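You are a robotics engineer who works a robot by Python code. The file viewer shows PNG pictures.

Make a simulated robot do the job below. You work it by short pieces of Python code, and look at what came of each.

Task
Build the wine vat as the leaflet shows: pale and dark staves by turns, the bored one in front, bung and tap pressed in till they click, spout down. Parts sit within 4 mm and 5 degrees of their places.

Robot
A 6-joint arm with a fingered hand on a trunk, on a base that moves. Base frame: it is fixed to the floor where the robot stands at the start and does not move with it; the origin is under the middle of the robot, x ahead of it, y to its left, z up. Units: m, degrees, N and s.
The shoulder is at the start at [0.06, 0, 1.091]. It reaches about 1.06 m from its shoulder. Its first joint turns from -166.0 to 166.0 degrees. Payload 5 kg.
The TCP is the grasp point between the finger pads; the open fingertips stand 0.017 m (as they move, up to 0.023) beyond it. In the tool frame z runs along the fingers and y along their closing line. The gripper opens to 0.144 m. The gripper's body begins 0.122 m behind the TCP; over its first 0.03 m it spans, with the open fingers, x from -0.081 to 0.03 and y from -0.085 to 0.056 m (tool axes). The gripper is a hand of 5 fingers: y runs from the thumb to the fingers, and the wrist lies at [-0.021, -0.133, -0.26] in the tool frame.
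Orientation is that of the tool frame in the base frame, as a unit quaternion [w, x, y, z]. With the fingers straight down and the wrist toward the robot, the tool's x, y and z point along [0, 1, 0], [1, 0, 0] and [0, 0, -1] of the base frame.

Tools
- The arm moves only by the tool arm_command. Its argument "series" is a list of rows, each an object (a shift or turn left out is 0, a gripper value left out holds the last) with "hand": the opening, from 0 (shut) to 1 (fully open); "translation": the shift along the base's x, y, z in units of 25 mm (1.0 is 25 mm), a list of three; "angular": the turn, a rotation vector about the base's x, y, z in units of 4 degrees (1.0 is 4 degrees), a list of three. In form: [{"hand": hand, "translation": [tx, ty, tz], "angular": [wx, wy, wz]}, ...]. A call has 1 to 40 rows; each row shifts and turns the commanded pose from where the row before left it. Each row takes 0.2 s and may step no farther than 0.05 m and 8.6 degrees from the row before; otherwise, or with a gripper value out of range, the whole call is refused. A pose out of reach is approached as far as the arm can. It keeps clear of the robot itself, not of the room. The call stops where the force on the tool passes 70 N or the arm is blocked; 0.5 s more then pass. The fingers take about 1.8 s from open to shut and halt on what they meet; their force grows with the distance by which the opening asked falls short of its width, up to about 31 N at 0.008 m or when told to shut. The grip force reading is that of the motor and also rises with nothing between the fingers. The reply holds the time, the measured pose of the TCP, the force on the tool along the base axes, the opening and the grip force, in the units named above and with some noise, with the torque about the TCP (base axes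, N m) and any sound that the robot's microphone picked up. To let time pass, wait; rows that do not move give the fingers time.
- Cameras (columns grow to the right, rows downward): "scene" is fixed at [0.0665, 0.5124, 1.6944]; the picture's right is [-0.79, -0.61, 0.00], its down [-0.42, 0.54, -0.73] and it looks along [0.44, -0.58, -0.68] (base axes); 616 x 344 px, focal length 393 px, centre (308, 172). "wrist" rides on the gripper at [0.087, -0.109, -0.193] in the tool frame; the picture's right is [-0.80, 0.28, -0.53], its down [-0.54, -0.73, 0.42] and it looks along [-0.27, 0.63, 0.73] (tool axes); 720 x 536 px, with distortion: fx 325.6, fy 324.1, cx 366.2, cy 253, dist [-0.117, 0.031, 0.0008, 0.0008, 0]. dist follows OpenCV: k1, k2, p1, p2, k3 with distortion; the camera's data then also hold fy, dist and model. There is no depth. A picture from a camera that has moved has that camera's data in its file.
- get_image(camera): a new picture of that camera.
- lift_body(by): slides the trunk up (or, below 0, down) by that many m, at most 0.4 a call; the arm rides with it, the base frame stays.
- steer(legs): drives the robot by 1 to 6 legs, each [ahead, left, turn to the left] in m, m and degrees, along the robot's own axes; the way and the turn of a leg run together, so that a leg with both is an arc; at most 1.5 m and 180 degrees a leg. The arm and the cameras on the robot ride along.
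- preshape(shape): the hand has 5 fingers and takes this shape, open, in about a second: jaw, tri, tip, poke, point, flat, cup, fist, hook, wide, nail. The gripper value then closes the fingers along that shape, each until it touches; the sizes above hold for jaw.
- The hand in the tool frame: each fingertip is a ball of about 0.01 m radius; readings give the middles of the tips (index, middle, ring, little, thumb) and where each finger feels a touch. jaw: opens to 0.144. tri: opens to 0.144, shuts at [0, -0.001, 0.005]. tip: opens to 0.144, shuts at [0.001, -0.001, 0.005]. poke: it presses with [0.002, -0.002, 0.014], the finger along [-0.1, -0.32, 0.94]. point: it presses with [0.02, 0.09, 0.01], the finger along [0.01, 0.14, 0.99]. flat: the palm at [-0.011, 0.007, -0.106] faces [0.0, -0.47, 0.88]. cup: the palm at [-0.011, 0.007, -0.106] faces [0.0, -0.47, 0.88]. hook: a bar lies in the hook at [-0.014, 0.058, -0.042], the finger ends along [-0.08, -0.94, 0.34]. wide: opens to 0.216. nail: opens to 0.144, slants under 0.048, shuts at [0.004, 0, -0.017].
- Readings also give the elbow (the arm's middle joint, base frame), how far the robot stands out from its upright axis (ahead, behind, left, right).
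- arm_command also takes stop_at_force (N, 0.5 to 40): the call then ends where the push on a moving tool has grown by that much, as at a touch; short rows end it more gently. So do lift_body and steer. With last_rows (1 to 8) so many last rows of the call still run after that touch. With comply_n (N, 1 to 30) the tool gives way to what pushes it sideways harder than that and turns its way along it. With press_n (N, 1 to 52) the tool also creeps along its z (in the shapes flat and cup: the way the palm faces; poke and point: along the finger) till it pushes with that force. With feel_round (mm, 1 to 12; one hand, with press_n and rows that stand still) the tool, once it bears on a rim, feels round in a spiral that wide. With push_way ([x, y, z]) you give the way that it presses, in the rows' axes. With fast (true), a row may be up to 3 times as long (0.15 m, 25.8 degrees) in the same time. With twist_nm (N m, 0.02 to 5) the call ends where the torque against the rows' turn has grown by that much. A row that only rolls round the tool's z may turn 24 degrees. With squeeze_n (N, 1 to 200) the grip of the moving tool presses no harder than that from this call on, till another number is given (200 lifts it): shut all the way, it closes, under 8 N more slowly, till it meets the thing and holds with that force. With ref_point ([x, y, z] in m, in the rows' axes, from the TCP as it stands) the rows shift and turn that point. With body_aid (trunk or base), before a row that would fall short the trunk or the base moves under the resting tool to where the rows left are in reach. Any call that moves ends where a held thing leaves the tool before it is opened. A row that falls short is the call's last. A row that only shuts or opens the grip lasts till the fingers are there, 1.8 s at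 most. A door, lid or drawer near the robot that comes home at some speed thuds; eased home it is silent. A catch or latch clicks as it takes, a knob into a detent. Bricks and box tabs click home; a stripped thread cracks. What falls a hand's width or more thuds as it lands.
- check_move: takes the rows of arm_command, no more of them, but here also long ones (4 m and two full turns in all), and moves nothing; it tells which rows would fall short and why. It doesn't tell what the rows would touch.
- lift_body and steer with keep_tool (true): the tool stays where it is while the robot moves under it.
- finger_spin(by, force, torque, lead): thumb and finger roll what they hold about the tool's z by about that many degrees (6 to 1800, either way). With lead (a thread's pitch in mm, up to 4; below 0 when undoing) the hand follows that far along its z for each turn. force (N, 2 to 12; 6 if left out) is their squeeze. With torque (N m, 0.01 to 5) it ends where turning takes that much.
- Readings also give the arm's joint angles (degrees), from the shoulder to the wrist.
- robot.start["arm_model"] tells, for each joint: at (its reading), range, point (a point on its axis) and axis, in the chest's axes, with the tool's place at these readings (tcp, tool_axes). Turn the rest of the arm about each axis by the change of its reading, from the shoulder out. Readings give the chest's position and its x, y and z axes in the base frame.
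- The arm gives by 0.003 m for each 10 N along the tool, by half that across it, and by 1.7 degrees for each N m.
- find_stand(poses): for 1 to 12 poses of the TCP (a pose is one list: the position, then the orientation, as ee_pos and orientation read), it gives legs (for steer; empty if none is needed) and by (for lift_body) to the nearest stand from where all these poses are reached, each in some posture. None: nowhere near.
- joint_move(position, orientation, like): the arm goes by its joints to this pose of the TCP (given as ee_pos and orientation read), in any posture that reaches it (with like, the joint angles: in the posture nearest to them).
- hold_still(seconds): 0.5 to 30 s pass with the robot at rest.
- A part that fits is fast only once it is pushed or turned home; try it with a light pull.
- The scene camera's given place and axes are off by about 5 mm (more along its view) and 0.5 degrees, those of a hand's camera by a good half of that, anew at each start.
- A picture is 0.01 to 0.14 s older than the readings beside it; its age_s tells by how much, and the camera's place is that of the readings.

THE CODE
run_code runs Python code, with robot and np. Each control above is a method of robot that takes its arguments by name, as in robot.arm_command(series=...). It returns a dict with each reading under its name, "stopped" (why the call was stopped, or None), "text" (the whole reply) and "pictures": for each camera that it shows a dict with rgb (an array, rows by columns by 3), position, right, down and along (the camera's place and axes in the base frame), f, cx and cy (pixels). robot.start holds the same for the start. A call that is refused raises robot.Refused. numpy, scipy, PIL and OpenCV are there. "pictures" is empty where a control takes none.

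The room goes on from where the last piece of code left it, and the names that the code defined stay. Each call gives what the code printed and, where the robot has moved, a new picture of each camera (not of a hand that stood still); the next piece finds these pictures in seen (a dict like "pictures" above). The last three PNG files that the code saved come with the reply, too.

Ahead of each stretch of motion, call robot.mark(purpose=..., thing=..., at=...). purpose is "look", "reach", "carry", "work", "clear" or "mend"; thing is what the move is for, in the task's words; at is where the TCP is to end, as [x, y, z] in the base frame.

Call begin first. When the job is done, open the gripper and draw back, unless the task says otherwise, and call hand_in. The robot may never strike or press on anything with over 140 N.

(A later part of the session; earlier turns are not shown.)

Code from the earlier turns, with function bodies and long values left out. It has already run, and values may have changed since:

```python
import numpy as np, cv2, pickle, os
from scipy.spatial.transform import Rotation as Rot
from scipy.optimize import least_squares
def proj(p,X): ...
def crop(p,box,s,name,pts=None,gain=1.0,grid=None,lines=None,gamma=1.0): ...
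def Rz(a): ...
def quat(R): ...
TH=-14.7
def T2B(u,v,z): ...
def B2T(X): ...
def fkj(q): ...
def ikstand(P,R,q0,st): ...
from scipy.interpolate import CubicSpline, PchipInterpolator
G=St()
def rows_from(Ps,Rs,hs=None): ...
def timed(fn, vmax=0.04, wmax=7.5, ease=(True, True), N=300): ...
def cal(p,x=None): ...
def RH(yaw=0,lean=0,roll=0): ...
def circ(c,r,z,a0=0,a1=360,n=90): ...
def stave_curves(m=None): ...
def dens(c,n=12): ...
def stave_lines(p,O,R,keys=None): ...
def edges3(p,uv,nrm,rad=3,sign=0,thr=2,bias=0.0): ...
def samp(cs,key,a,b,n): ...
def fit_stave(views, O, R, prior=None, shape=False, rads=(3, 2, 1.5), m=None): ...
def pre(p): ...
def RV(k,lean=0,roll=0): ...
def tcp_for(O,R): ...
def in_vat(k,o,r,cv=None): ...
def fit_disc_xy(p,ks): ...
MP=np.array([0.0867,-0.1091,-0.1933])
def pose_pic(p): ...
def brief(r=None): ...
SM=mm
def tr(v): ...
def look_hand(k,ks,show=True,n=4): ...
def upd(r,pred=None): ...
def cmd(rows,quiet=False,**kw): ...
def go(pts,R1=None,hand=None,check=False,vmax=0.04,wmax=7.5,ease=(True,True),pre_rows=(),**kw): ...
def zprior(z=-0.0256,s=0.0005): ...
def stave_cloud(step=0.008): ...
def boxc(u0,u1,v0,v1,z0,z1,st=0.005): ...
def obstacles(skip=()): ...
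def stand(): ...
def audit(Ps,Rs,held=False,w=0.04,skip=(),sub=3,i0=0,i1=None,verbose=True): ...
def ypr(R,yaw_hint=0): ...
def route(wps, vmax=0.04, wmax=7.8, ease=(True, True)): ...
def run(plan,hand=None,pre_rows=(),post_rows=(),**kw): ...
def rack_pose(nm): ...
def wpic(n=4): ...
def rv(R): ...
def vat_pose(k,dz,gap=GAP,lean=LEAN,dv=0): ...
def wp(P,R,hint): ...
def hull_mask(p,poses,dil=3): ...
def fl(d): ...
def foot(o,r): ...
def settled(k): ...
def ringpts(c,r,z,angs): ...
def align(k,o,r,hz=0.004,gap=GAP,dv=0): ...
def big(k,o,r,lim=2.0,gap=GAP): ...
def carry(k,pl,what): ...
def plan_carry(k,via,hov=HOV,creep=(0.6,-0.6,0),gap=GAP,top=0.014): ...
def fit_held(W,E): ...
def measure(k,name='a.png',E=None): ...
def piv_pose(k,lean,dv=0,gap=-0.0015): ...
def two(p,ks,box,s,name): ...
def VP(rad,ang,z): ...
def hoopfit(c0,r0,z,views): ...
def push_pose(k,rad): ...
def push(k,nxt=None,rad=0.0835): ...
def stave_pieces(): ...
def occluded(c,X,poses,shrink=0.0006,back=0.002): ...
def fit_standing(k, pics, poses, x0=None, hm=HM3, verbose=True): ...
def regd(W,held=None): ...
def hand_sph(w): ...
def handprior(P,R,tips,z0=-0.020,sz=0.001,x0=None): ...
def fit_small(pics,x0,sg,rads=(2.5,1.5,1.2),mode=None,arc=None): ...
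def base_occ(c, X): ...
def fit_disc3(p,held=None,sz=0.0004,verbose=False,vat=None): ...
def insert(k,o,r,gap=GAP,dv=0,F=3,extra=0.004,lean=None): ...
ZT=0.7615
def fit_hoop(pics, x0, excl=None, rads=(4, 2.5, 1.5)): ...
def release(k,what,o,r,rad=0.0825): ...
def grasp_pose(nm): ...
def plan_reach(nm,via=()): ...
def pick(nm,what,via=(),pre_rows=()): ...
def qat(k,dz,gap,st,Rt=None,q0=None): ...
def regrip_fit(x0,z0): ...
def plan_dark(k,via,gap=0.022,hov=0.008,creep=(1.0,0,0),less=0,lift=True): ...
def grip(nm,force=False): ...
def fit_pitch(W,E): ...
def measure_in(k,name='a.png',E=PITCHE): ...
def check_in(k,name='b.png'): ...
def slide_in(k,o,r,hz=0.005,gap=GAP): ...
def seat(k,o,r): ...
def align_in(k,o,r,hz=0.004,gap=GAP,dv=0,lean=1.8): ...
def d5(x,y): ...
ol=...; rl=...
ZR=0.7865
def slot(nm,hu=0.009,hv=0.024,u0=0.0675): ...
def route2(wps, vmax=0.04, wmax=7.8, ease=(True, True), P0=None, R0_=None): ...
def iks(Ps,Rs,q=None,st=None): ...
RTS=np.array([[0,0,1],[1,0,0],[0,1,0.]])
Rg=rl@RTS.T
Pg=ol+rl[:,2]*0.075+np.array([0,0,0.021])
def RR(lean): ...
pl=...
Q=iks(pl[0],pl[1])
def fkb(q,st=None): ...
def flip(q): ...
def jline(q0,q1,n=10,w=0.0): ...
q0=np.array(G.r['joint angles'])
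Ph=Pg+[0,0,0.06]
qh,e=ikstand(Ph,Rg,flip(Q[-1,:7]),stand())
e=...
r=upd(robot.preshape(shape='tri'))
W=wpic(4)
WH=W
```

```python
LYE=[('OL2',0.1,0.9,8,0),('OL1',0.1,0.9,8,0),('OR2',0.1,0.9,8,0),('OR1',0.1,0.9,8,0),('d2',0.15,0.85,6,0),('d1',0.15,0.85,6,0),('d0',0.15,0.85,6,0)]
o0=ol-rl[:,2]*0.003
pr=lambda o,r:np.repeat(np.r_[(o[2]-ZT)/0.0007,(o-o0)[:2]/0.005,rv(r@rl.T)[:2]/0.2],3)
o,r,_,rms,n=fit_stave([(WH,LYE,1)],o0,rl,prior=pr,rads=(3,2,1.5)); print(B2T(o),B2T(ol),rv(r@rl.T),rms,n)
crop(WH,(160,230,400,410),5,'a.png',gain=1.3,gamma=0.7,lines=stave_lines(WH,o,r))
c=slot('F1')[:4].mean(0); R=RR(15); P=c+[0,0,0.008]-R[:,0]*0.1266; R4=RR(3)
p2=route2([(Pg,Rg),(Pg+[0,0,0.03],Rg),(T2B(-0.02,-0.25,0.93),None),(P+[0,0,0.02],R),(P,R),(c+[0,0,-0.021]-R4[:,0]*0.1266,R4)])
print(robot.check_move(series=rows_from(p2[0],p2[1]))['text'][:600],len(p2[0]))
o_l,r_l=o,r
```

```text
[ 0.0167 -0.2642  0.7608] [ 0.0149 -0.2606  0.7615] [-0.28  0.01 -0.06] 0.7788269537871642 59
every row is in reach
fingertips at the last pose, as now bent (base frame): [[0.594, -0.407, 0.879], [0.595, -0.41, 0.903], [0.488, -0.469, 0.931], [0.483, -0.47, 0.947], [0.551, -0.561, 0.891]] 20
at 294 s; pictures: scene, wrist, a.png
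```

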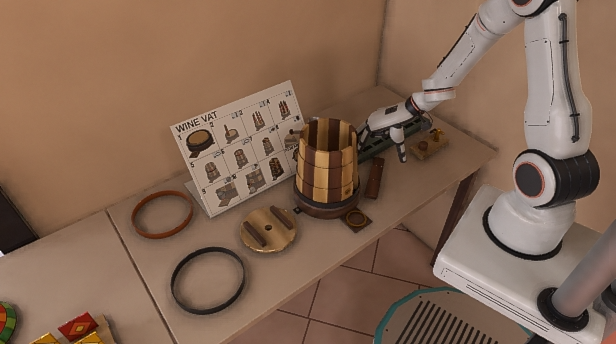

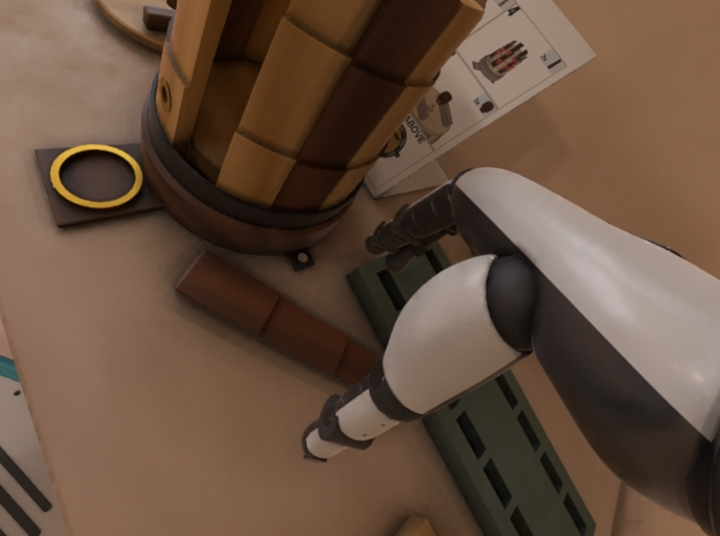

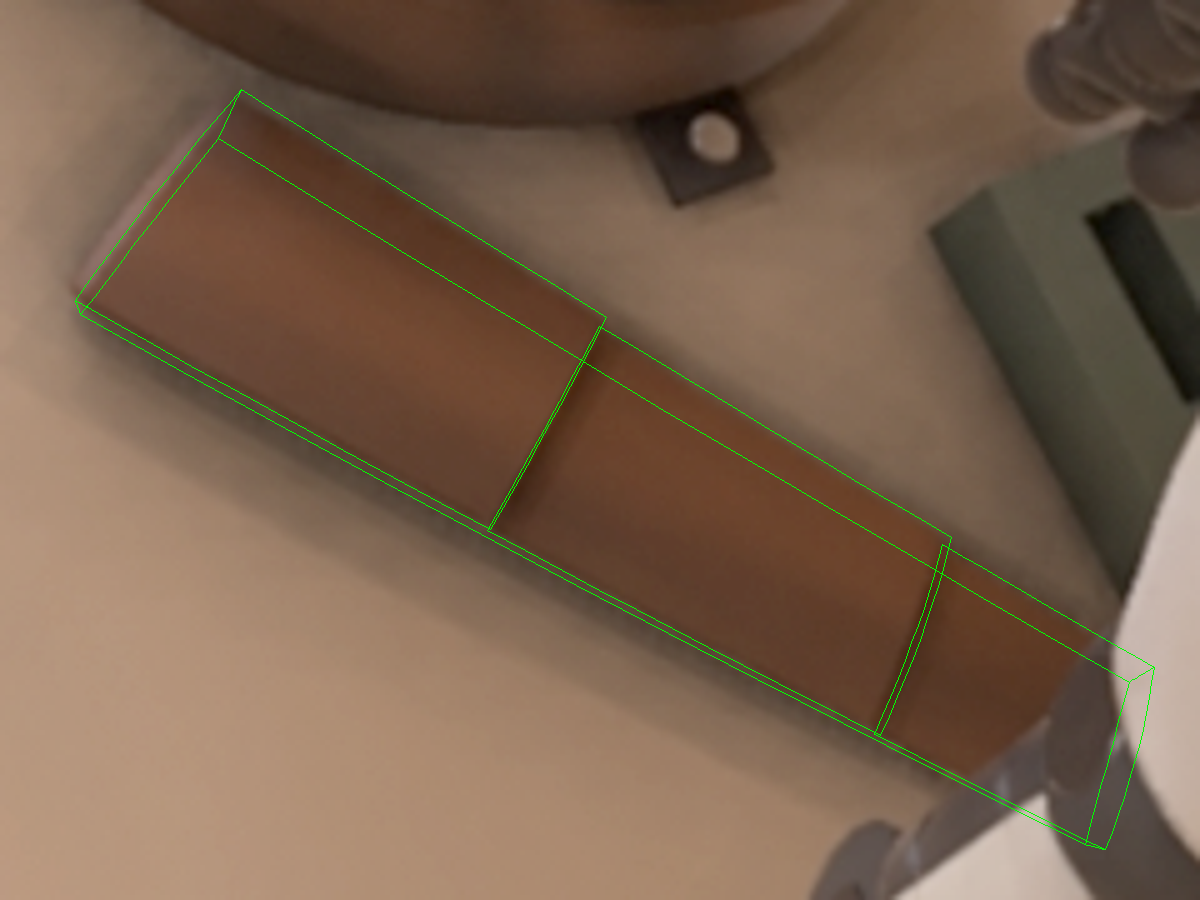

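```python
Rg=RH(36.2,0,0)
Pg=o_l+r_l[:,2]*0.081; Pg[2]=ZT+0.021
r=go([Pg+[0,0,0.016]],Rg,hand=0.40,vmax=0.014); assert not r['stopped']
print(r['fingertips'])
W=wpic(4); WH2=W
pr=lambda o,r:np.repeat(np.r_[(o[2]-ZT)/0.0007,(o-o_l)[:2]/0.005,rv(r@rl.T)[:2]/0.2],3)
o,r,_,rms,n=fit_stave([(W,[e for e in LYE if e[0] not in('d0',)],1)],o_l,r_l,prior=pr,rads=(3,2,1.5)); print(B2T(o),rv(r@rl.T),rms,n,'in tool',G.R.T@(o-G.P))
crop(W,(130,190,430,430),4,'a.png',gain=1.3,gamma=0.7,lines=stave_lines(W,o,r))
```

```text
t 296.4 stop None T [-0.0319 -0.198   0.7981] F [-0.3, 0.4, 0.7]  M [-0.03, 0.01, 0.01] w 0.0587 ff 0.1 q [35, 33, 0, 125, -80, -35, 48]
   err mm [-0.5  1.  -0.4] deg [0.01 0.12 0.02] rows 6
[[0.0125, 0.0395, 0.0054], [-0.0112, 0.0383, 0.0059], [-0.0361, -0.0102, -0.0794], [-0.0504, -0.0119, -0.088], [0.0003, -0.0396, 0.0038]]
[ 0.0171 -0.2644  0.761 ] [-0.61  0.07 -0.13] 0.8195578509479633 52 in tool [-0.0826  0.0004  0.037 ]
at 296 s; pictures: scene, wrist, a.png
```

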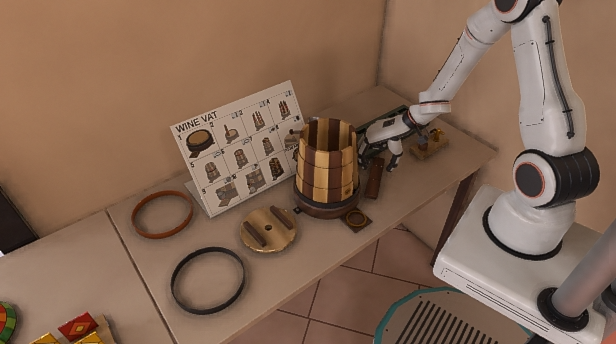

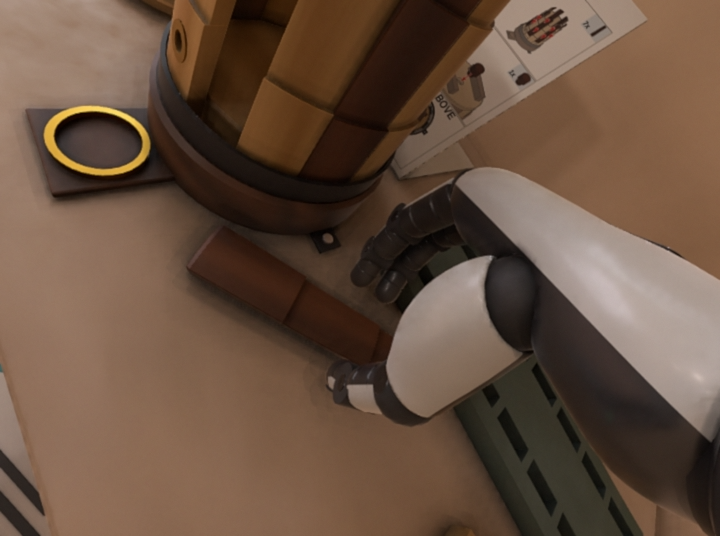

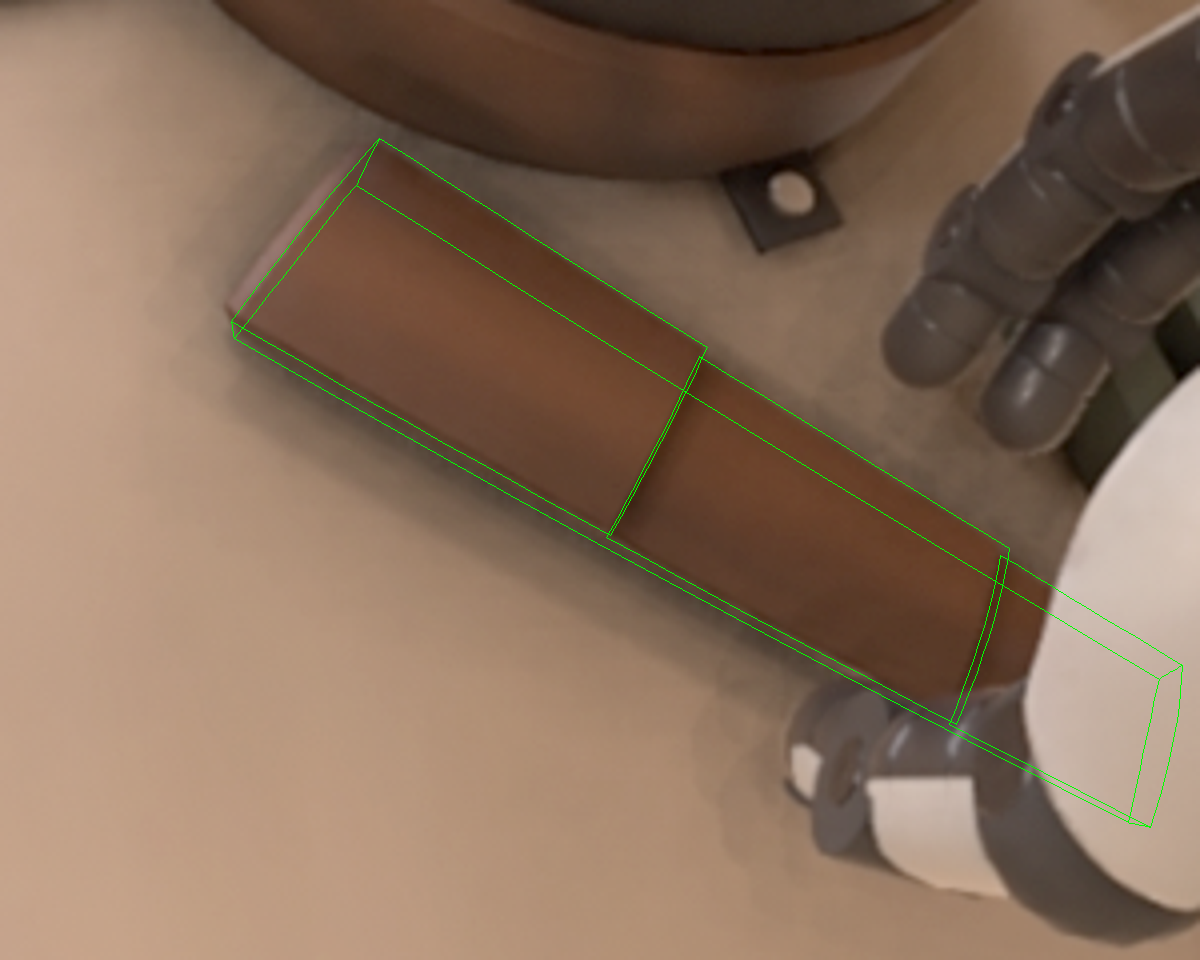

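```python
o_l,r_l=o,r
rows=[{'translation':tr([0,0,-0.006]),'angular':(Rz(TH+36.2)[:,0]*0).tolist()} for _ in range(3)]+[{'translation':tr([0,0,-0.002])} for _ in range(4)]
r=cmd(rows,stop_at_force=2); print(r['fingertips'],r.get('touch'))
```

```text
t 298.3 stop stopped in row 6: the force on the tool changed by as much as was asked; the commanded pose now lies on the row's line, as far along as the tool got T [-0.0313 -0.1962  0.7778] F [-1.4, -0.3, 0.6]  M [0.01, 0.0, -0.02] w 0.059 ff 0.0 q [35, 36, 0, 124, -76, -35, 43]
    {'stopped in row 6': "the force on the tool changed by as much as was asked; the commanded pose now lies on the row's line, as far along as the tool got"}
   err mm [1.  1.6 5.7] deg [-0.05  0.21  0.07] rows 7
[[0.0125, 0.0395, 0.0054], [-0.0112, 0.0383, 0.0059], [-0.0361, -0.0102, -0.0794], [-0.0504, -0.0119, -0.088], [0.0003, -0.0404, 0.0041]] None
at 298 s; pictures: scene, wrist
```

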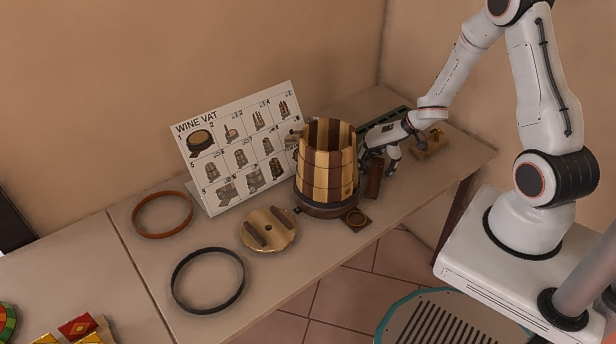

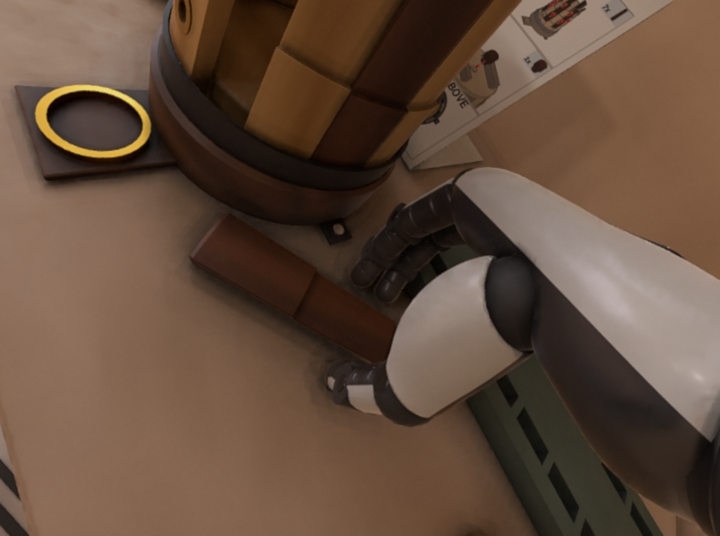

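```python
r=cmd([{'hand':0.0}],squeeze_n=20); print(r['fingertips'],r.get('touch'),r['text'][-300:])
if 0.030<r['gripper_width']<0.046:
    r=cmd([{'translation':tr([0,0,d])} for d in (0.003,0.006,0.008,0.005)]); print(r['fingertips'])
W=wpic(4)
G.Ot=np.array([-0.0845,0,0.016]); G.Rt=RTS.copy()
crop(W,(130,170,430,410),4,'a.png',gain=1.3,gamma=0.7,lines=stave_lines(W,G.P+G.R@G.Ot,G.R@G.Rt))
```

```text
t 299.6 stop None T [-0.0313 -0.1962  0.7779] F [0.0, -1.0, 1.3] [0.09, 0.35, 0.22] M [-0.01, 0.01, 0.03] w 0.0367 ff 14.4 q [35, 36, 0, 124, -76, -35, 43]
   err mm [ 0.  -0.   0.1] deg [-0.01  0.01 -0.  ] rows 1
[[0.0115, 0.0281, 0.0066], [-0.0116, 0.0271, 0.0055], [-0.0361, -0.0102, -0.0794], [-0.0504, -0.0119, -0.088], [0.0003, -0.0308, 0.0043]] [[0.0135, 0.0187, 0.0053], [-0.0126, 0.0186, 0.0051], None, None, [0.0012, -0.0234, 0.0079]] urn about the tool's z of: [150.0, -160.0]
trunk travel left (down, up): [-0.56, 0.03]
robot x, y, heading: [-0.0352, -0.2388, 0.0]
stands out: [0.603, 0.319, 0.319, 0.319]
chest position: [-0.0376, -0.2413, 1.1497]
chest axes: [[1.0, 0.0036, -0.0009], [-0.0036, 1.0, 0.0003], [0.0009, -0.0003, 1.0]]
t 300.9 stop None T [-0.0318 -0.1965  0.7998] F [0.1, 0.0, -0.4]  M [-0.04, 0.0, 0.01] w 0.0358 ff 19.9 q [35, 33, 0, 125, -80, -35, 48]
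   err mm [-0.5 -0.1 -0.1] deg [-0.01  0.01 -0.  ] rows 4
[[0.0123, 0.0275, 0.0048], [-0.0131, 0.0265, 0.005], [-0.0348, -0.0075, -0.0921], [-0.0517, -0.0077, -0.0992], [-0.0003, -0.0291, 0.0038]]
at 301 s; pictures: scene, wrist, a.png
```

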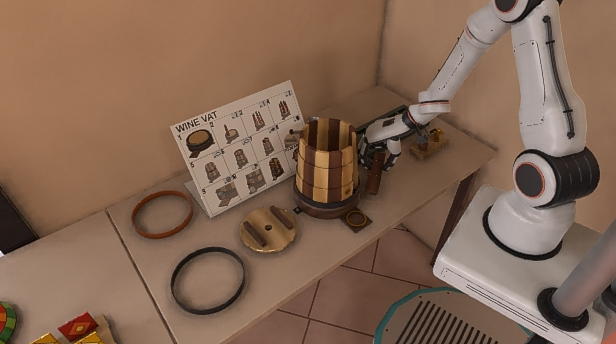

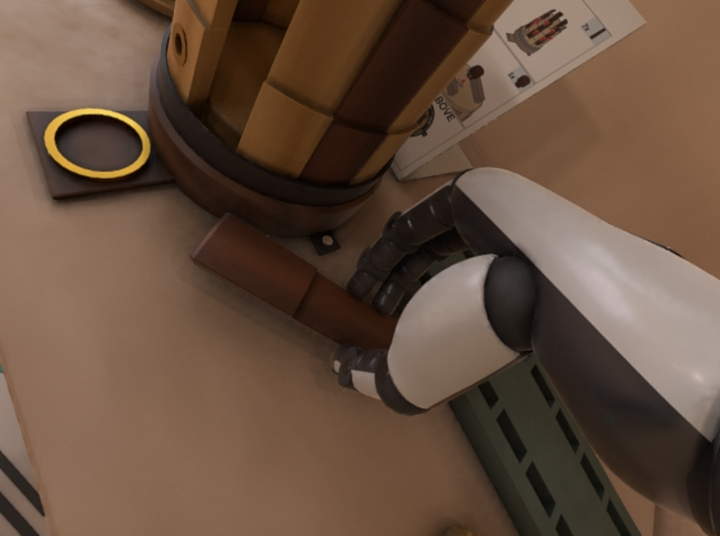

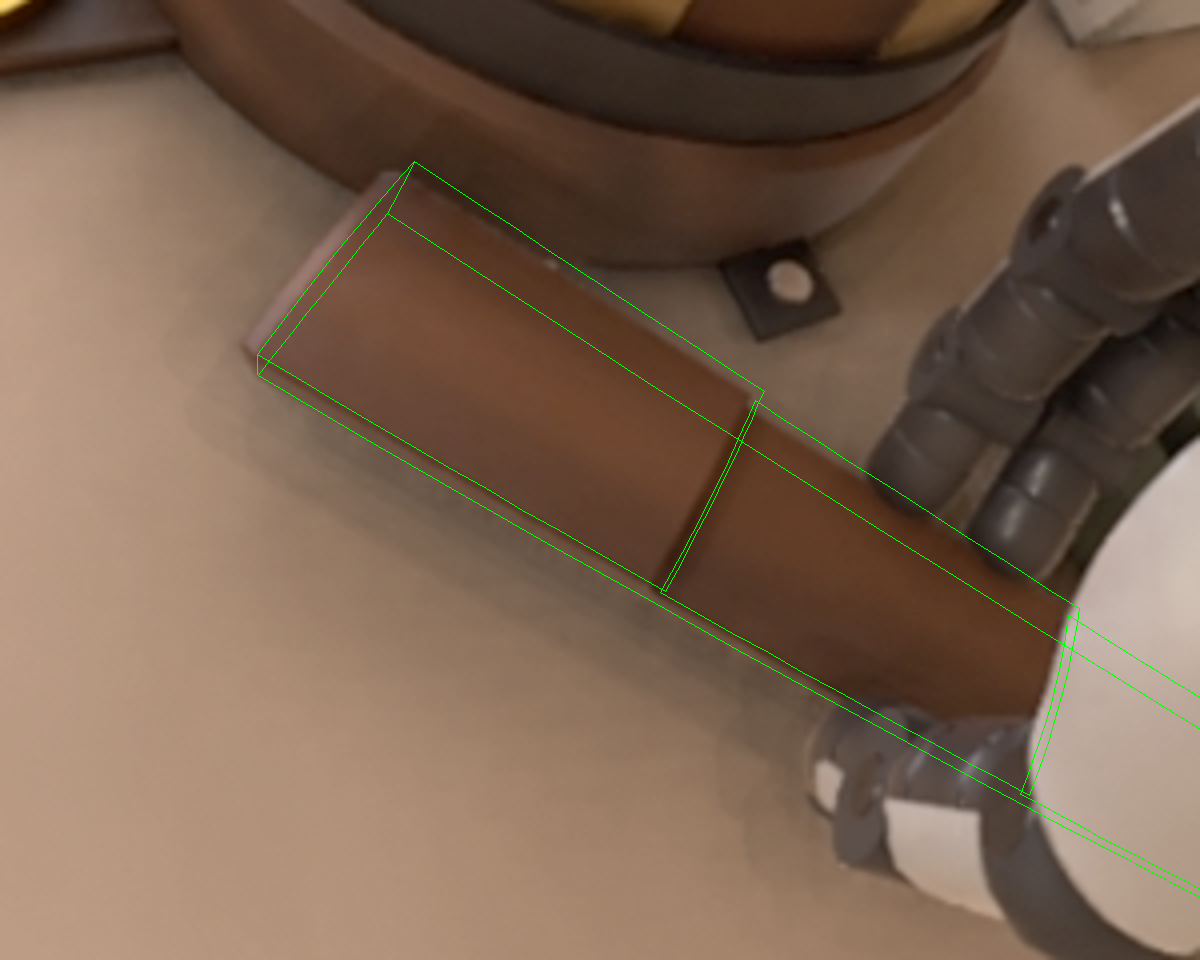

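```python
SGE=[('OR2',0.05,0.95,8,0),('OR1',0.6,0.95,4,0),('IL',0.5,0.97,10,0),('d2',0.1,0.9,8,0),('footI',0.1,0.9,6,0),('d1',0.15,0.85,6,0)]
def fit_side(W,E=SGE,rads=(4,2.5,1.5)):
    Ot0,Rt0=G.Ot.copy(),G.Rt.copy()
    def pr(o,r):
        ot=G.R.T@(o-G.P); rt=G.R.T@r; g=ot+rt@np.array([0,-0.009,0.0845]); g0=np.array([Ot0[0]+0.0845,-0.0012,0.007])
        return np.repeat(np.r_[(g-g0)/[0.002,0.0007,0.001],rv(rt@Rt0.T)/[8,3,2]],2)
    o,r,_,rms,n=fit_stave([(W,E,1)],G.P+G.R@Ot0,G.R@Rt0,prior=pr,rads=rads); return o,r,rms,n
cs=stave_curves(); 
for k in ('OL2','OR2','IL','IR'): print(k,proj(cal(W),G.P+G.R@G.Ot+cs[k]@(G.R@G.Rt).T).round())
crop(W,(175,195,405,385),6,'b.png',gain=1.6,gamma=0.7)
print(robot.get_image(camera='wrist')['text'][:900])
```

```text
OL2 [[321. 267.]
 [233. 210.]]
OR2 [[296. 317.]
 [194. 258.]]
IL [[437. 356.]
 [226. 223.]]
IR [[430. 394.]
 [194. 263.]]
taken
at 301 s; pictures: b.png
```

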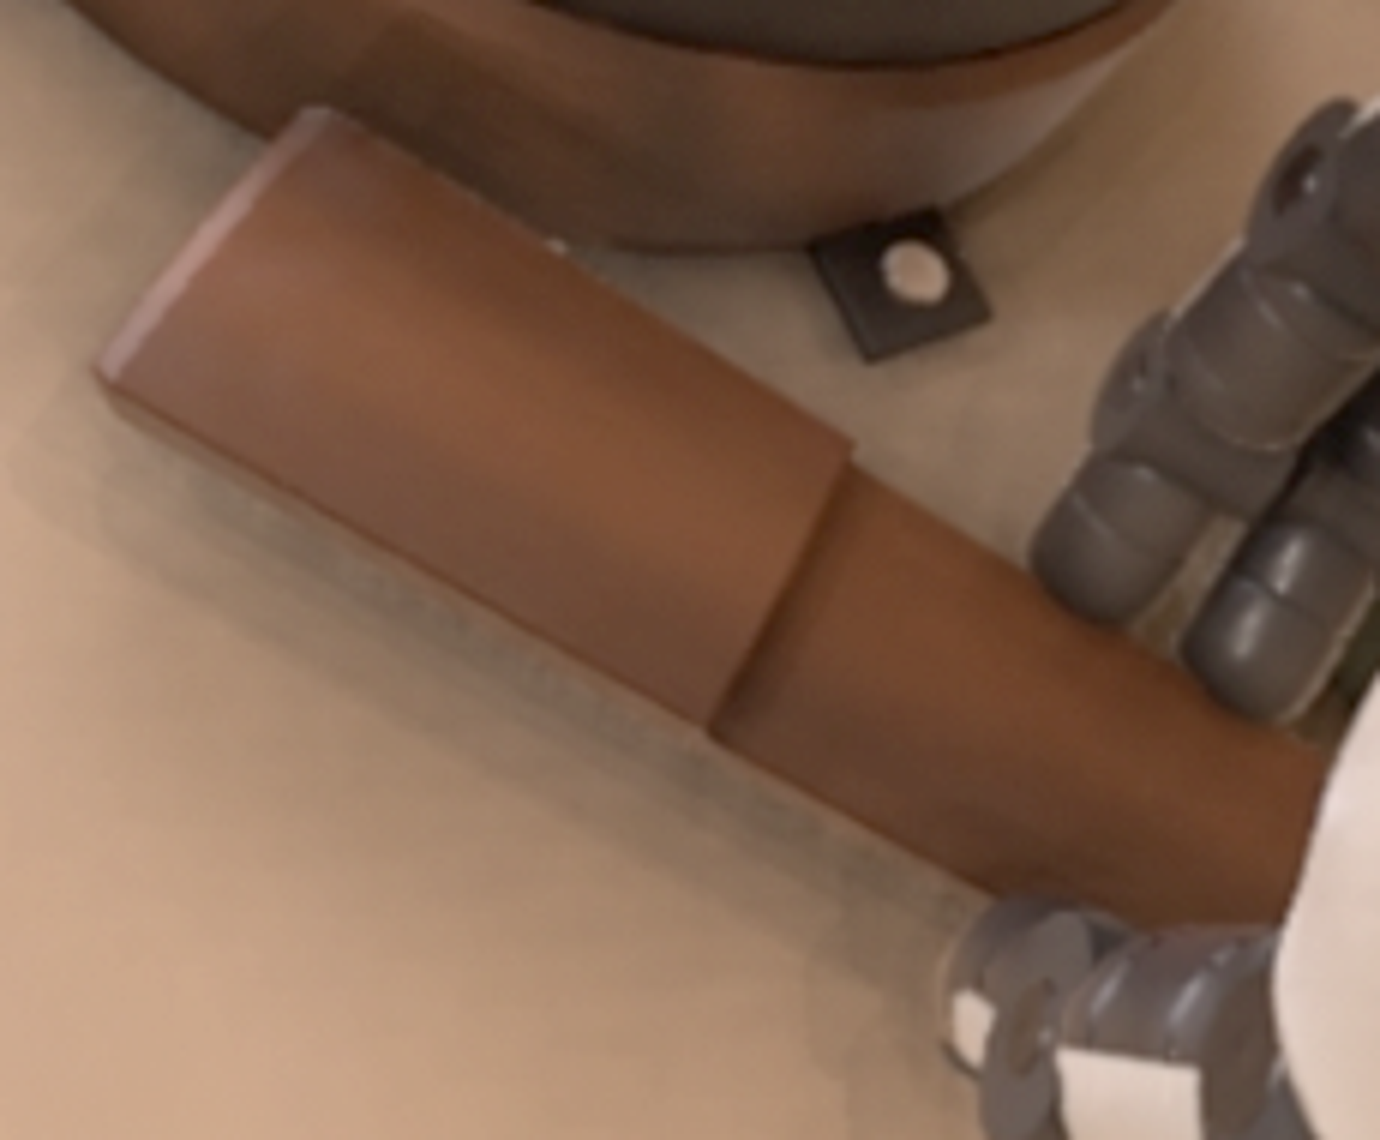

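```python
G.Ot=np.array([-0.0837,-0.0011,0.0167]); G.Rt=RTS.copy()
SGE=[('OR2',0.05,0.9,8,0),('OR1',0.65,0.95,4,0),('OL2',0.05,0.9,8,0),('OL1',0.2,0.95,6,0),('d1',0.15,0.85,6,0)]
o,r,rms,n=fit_side(W,SGE,rads=(2.5,1.5)); print((G.R.T@(o-G.P)).round(4),rv(G.R.T@r@RTS.T),rms,n)
G.Ot=G.R.T@(o-G.P); G.Rt=G.R.T@r
crop(W,(175,195,405,385),5,'b.png',gain=1.6,gamma=0.7,lines=stave_lines(W,o,r))
def foot_pose(F,lean,yaw=0,roll=0):
    R=RH(yaw,lean,roll); return tcp_for(F-R[:,2]*SM['L'],R)
cF=T2B(0.070,-0.1885-0.0557,ZR)
P1,R1=foot_pose(cF+[0,0,0.014],15)
pl=route2([(G.P+[0,0,0.03],G.R),(T2B(-0.01,-0.235,0.915),None),(P1+[0,0,0.016]-Rz(TH)[:,0]*0.008,R1),(P1,R1)],vmax=0.03,wmax=6)
audit(pl[0],pl[1],held=True,w=0.04)
print([ (round(B2T(P+R@(G.Ot+G.Rt[:,2]*0.2))[2],3)) for P,R in zip(pl[0],pl[1])])
print(robot.check_move(series=rows_from(pl[0],pl[1]))['text'][:40],len(pl[0]))
```

```text
[-0.0833 -0.0027  0.0127] [ 1.92 -2.27  0.87] 0.2934191084672522 40
clear: 6(rack) 17 20 31 39 47 55 62 70 77 83 87 75 60 44 31 28 21 13(rack)
margin min 10.0 minJ5 -85.0 max dq [2. 4. 0. 4. 5. 4. 9.] end [ 48.  41.   0. 120. -54. -85. -36.]
[np.float64(0.779), np.float64(0.79), np.float64(0.811), np.float64(0.829), np.float64(0.833), np.float64(0.835), np.float64(0.835), np.float64(0.834), np.float64(0.833), np.float64(0.831), np.float64(0.829), np.float64(0.826), np.float64(0.823), np.float64(0.821), np.float64(0.819), np.float64(0.818), np.float64(0.818), np.float64(0.818), np.float64(0.81), np.float64(0.802)]
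every row is in reach
fingertips at the  20
at 301 s; pictures: scene, wrist, b.png
```

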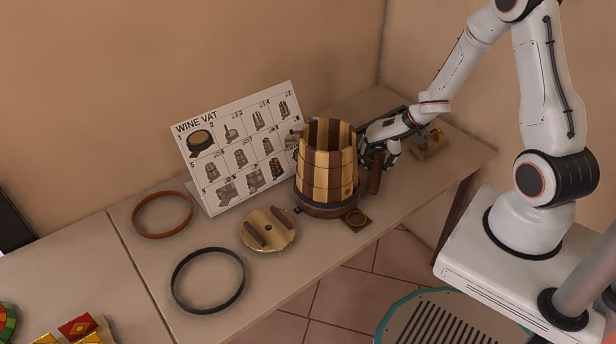

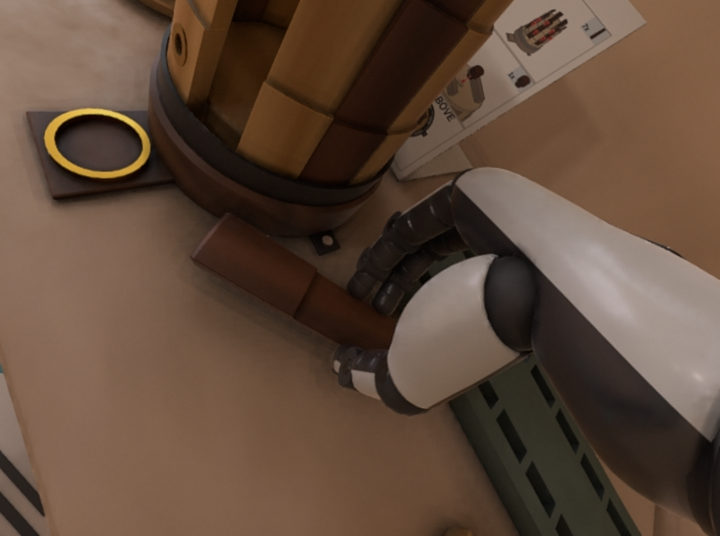

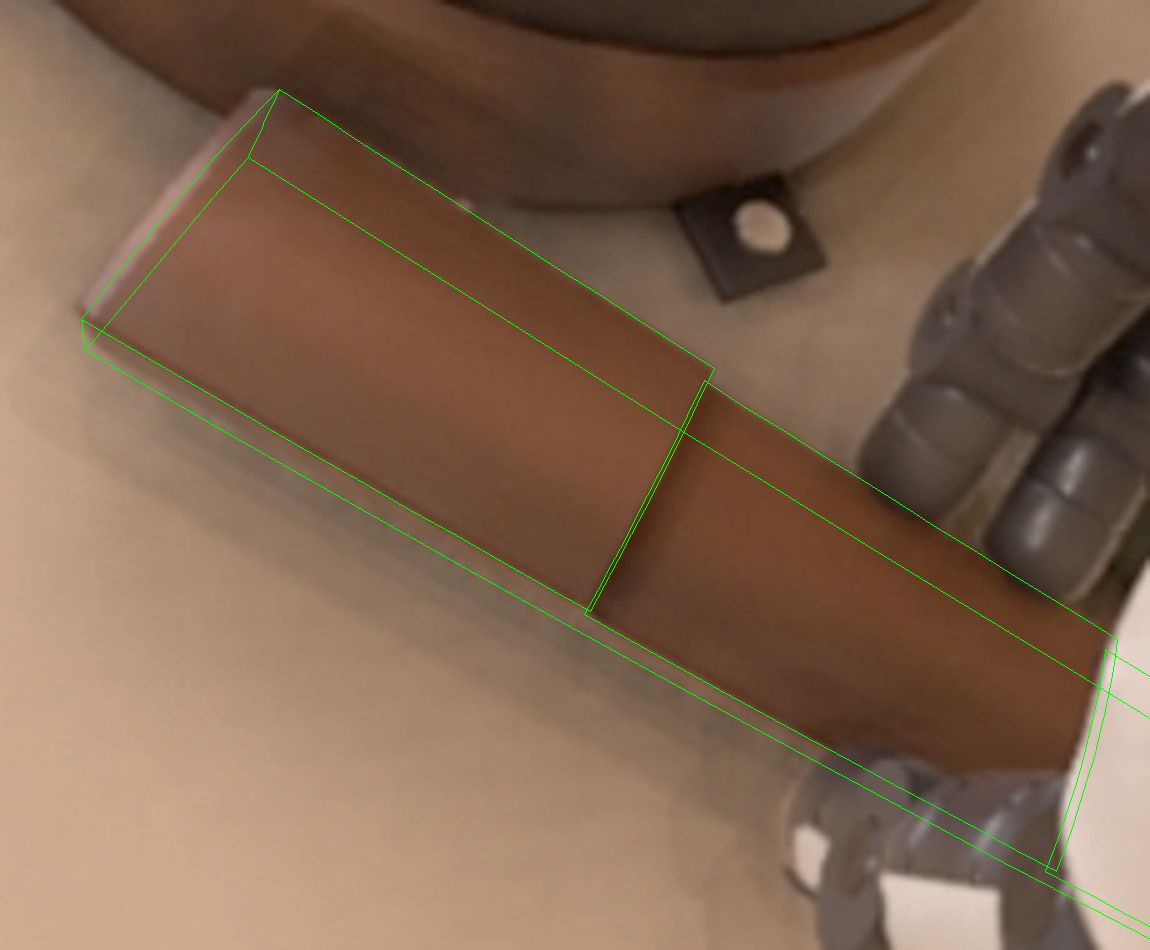

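```python
robot.mark(purpose='mend',thing='fallen dark stave',at=foot_pose(cF+[0,0,-0.021],4)[0].tolist())
r=cmd(rows_from(pl[0],pl[1])); assert not r['stopped']; print(r['fingertips'],r.get('touch'))
W=wpic(5); WS1=W
o,r_,rms,n=fit_side(W,SGE,rads=(2.5,1.5)); print((G.R.T@(o-G.P)).round(4),rv(G.R.T@r_@RTS.T),rms,n)
L=stave_lines(W,o,r_)+[proj(cal(W),slot(nm,hu=0.00825,hv=0.0225,u0=0.066)+Rz(TH)[:,1]*0.0008) for nm in ('F0','F1','F2','F3','B0','B1','B2','B3')]
crop(W,(110,150,330,370),5,'a.png',gain=1.6,gamma=0.7,lines=L); crop(W,(110,150,330,370),5,'b.png',gain=1.6,gamma=0.7)
```

```text
t 305.1 stop None T [ 0.0857 -0.2432  0.9186] F [0.7, -0.6, -1.3]  M [-0.01, -0.03, 0.03] w 0.0356 ff 19.8 q [48, 41, 0, 119, -54, -85, -35]
   err mm [ 0.3 -0.1 -0.9] deg [0.13 0.05 0.01] rows 19
[[0.0123, 0.0275, 0.0048], [-0.0131, 0.0265, 0.005], [-0.0364, -0.0062, -0.0925], [-0.0515, -0.008, -0.0996], [-0.0003, -0.0291, 0.0038]] [[0.0118, 0.0185, 0.0049], [-0.0122, 0.0189, 0.0045], None, None, [-0.0005, -0.0214, 0.0063]]
[-0.0838 -0.0032  0.012 ] [-2.89 -3.    1.23] 0.6236037209213325 37
at 305 s; pictures: scene, wrist, a.png, b.png
```

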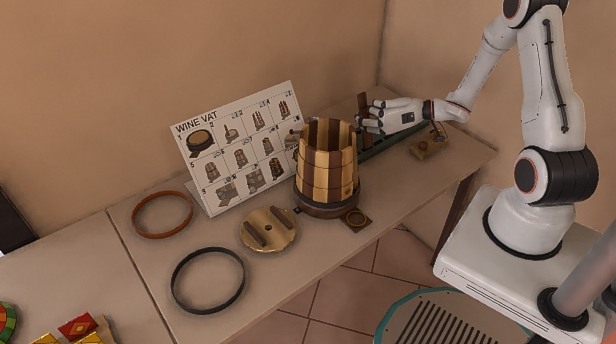

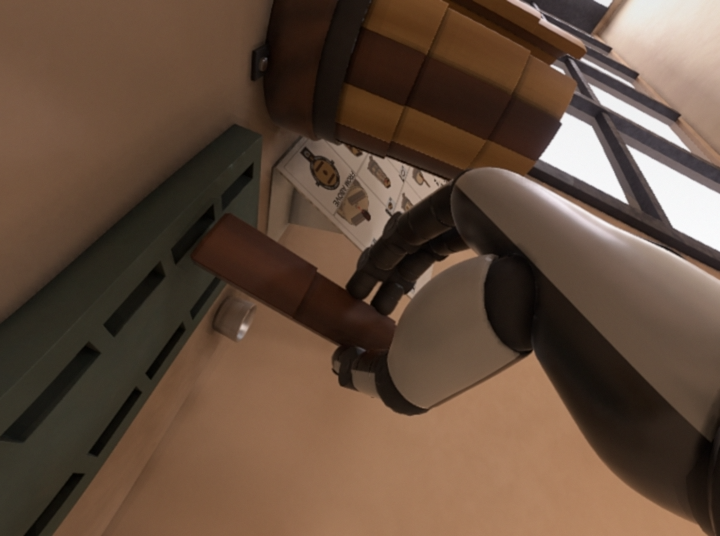

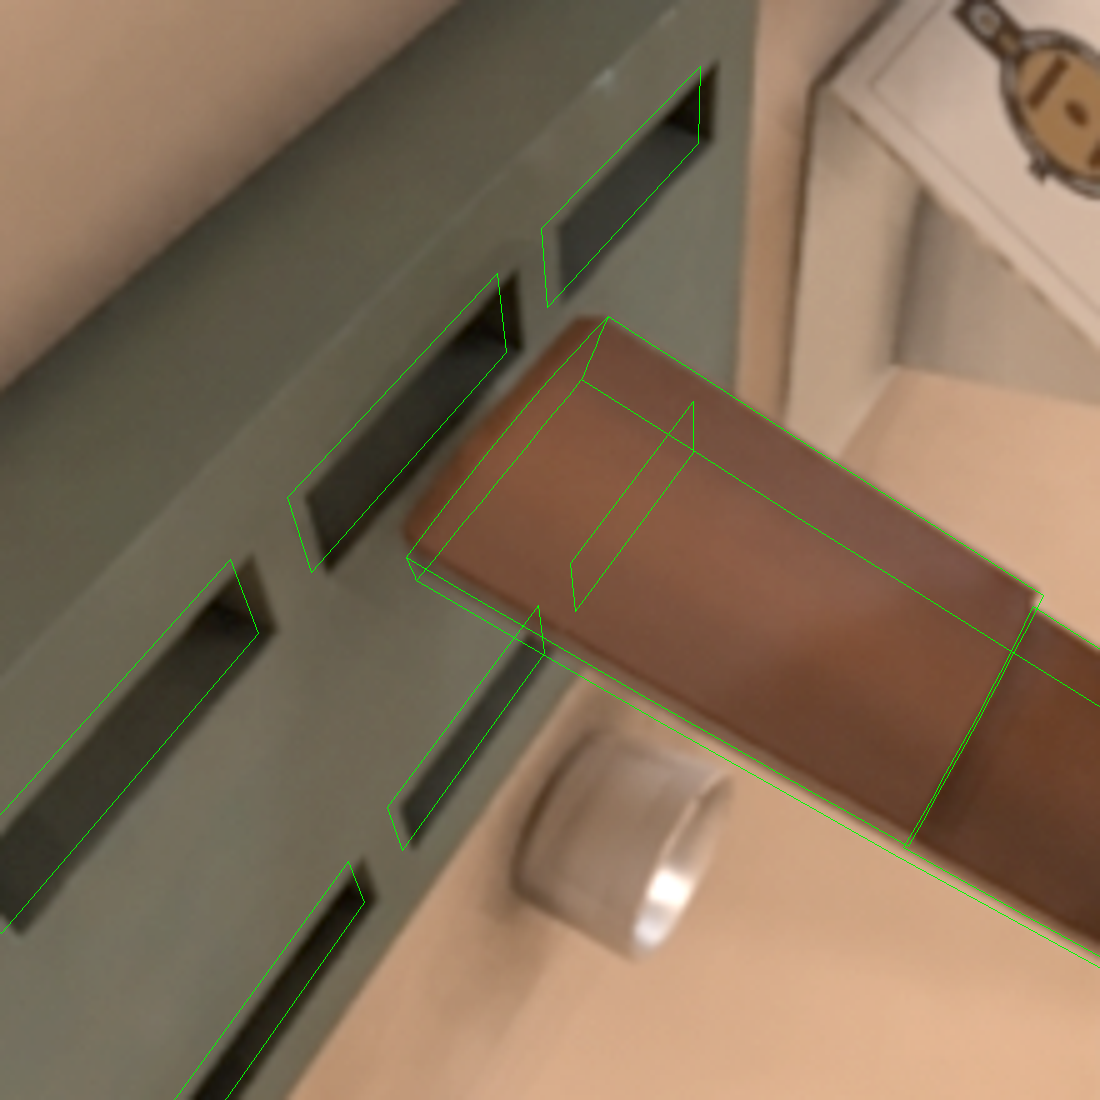

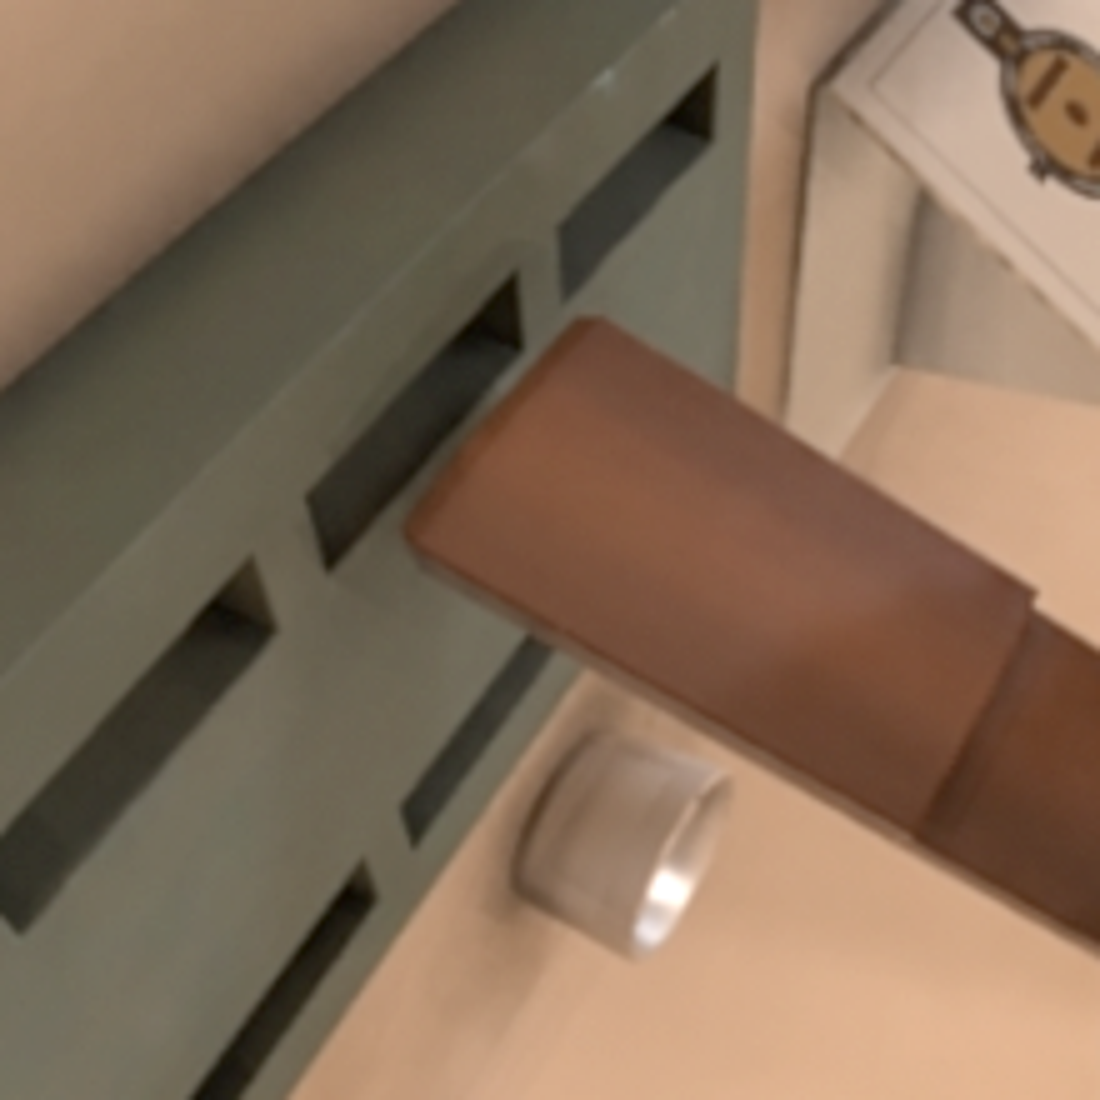

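```python
z=lambda x,y:(x/5+110-0.5,y/5+150-0.5)
# (slot, a(u: -1 front), b(v:+1 left)), pixel
obs=[('F0',-1,1,z(718,62)),('F0',1,1,z(713,140)),('F0',1,-1,z(565,300)),('F0',-1,-1,z(558,228)),
('F1',-1,1,z(516,272)),('F1',1,1,z(523,348)),('F1',1,-1,z(329,572)),('F1',-1,-1,z(306,497)),
('F2',-1,1,z(251,555)),('F2',1,1,z(275,628)),('F2',1,-1,z(22,935)),
('B1',-1,-1,z(402,808)),('B1',1,-1,z(413,847)),('B2',-1,1,z(364,860)),('B2',1,1,z(377,900))]
q=cal(WS1)
def mod(x): return np.array([T2B(x[0]+(x[5] if nm[0]=='B' else 0)+a*x[3],x[1]-0.0557*(int(nm[1])-1)+b*x[4],x[2]) for nm,a,b,_ in obs])
s=least_squares(lambda x:np.r_[(proj(q,mod(x))-np.array([o[3] for o in obs])).ravel()/0.4,(x[2]-ZR)/0.0015],[0.066,-0.2442,ZR,0.008,0.0225,0.085],x_scale=.001)
print(s.x.round(4),np.sqrt(np.mean(s.fun**2))*0.4, np.sqrt(np.diag(np.linalg.inv(s.jac.T@s.jac))).round(4)); SLOT=s.x.copy()
for Ot,Rt in ((G.Ot,G.Rt),(np.array([-0.0837,-0.0011,0.0167]),RTS)):
    o=G.P+G.R@Ot; r_=G.R@Rt; cs=stave_curves()
    print('foot inner',[B2T(o+r_@p).round(4) for p in cs['footI']],'outer',[B2T(o+r_@p).round(4) for p in cs['d2'][[0,4,8]]],ypr(r_).round(1))
```

```text
[ 0.0646 -0.2435  0.789   0.008   0.0226  0.0845] 0.31629633501152665 [0.0004 0.0002 0.0002 0.0001 0.0001 0.0005]
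foot inner [array([ 0.0702, -0.2247,  0.7997]), array([ 0.0702, -0.2632,  0.7996])] outer [array([ 0.0568, -0.2216,  0.8033]), array([ 0.0544, -0.244 ,  0.8039]), array([ 0.0568, -0.2664,  0.8032])] [ 0.  15.1  0.1]
foot inner [array([ 0.0658, -0.2262,  0.801 ]), array([ 0.0672, -0.2646,  0.8011])] outer [array([ 0.0524, -0.2235,  0.8051]), array([ 0.0508, -0.246 ,  0.8059]), array([ 0.0541, -0.2683,  0.8052])] [ 2.  17.4 -0.2]
at 305 s; pictures: none, as the robot has not moved
```

```python
G.Rt=Rot.from_matrix([G.Rt,RTS]).mean().as_matrix(); G.Ot=(G.Ot+np.array([-0.0837,-0.0011,0.0167]))/2
def held(): return G.P+G.R@G.Ot,G.R@G.Rt
def footT():
    o,r=held(); return B2T(o+r[:,2]*SM['L']).round(4),ypr(r).round(1)
print(footT())
Pa,Ra=foot_pose(T2B(0.0690,-0.2435,0.7935),9); Pb,Rb=foot_pose(T2B(0.0690,-0.2435,0.783),9)
r=go([Pa],Ra,vmax=0.006,wmax=2.5); assert not r['stopped']; print(footT())
def slotpic(name='a.png',lines=True):
    W=wpic(4); o,r_=held(); L=stave_lines(W,o,r_,('footI','d2','OR2','OL2'))+[proj(cal(W),np.array([T2B(SLOT[0]+a*SLOT[3],SLOT[1]+i*0.0557+b*SLOT[4],SLOT[2]) for a,b in ((-1,-1),(-1,1),(1,1),(1,-1),(-1,-1))])) for i in (-1,0,1)]
    crop(W,(150,175,290,315),7,name,gain=1.8,gamma=0.7,lines=L if lines else None); return W
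slotpic()
```

```text
(array([ 0.0683, -0.2447,  0.8003]), array([ 1. , 16.2, -0.1]))
t 306.3 stop None T [ 0.0717 -0.243   0.9129] F [-0.2, -1.2, -0.7]  M [-0.01, 0.01, 0.03] w 0.0356 ff 19.9 q [49, 46, 0, 122, -47, -93, -44]
   err mm [ 0.2 -0.6 -0.2] deg [-0.04 -0.04  0.04] rows 5
(array([ 0.0695, -0.2441,  0.7933]), array([ 0.,  9., -0.]))
at 306 s; pictures: scene, wrist, a.png
```

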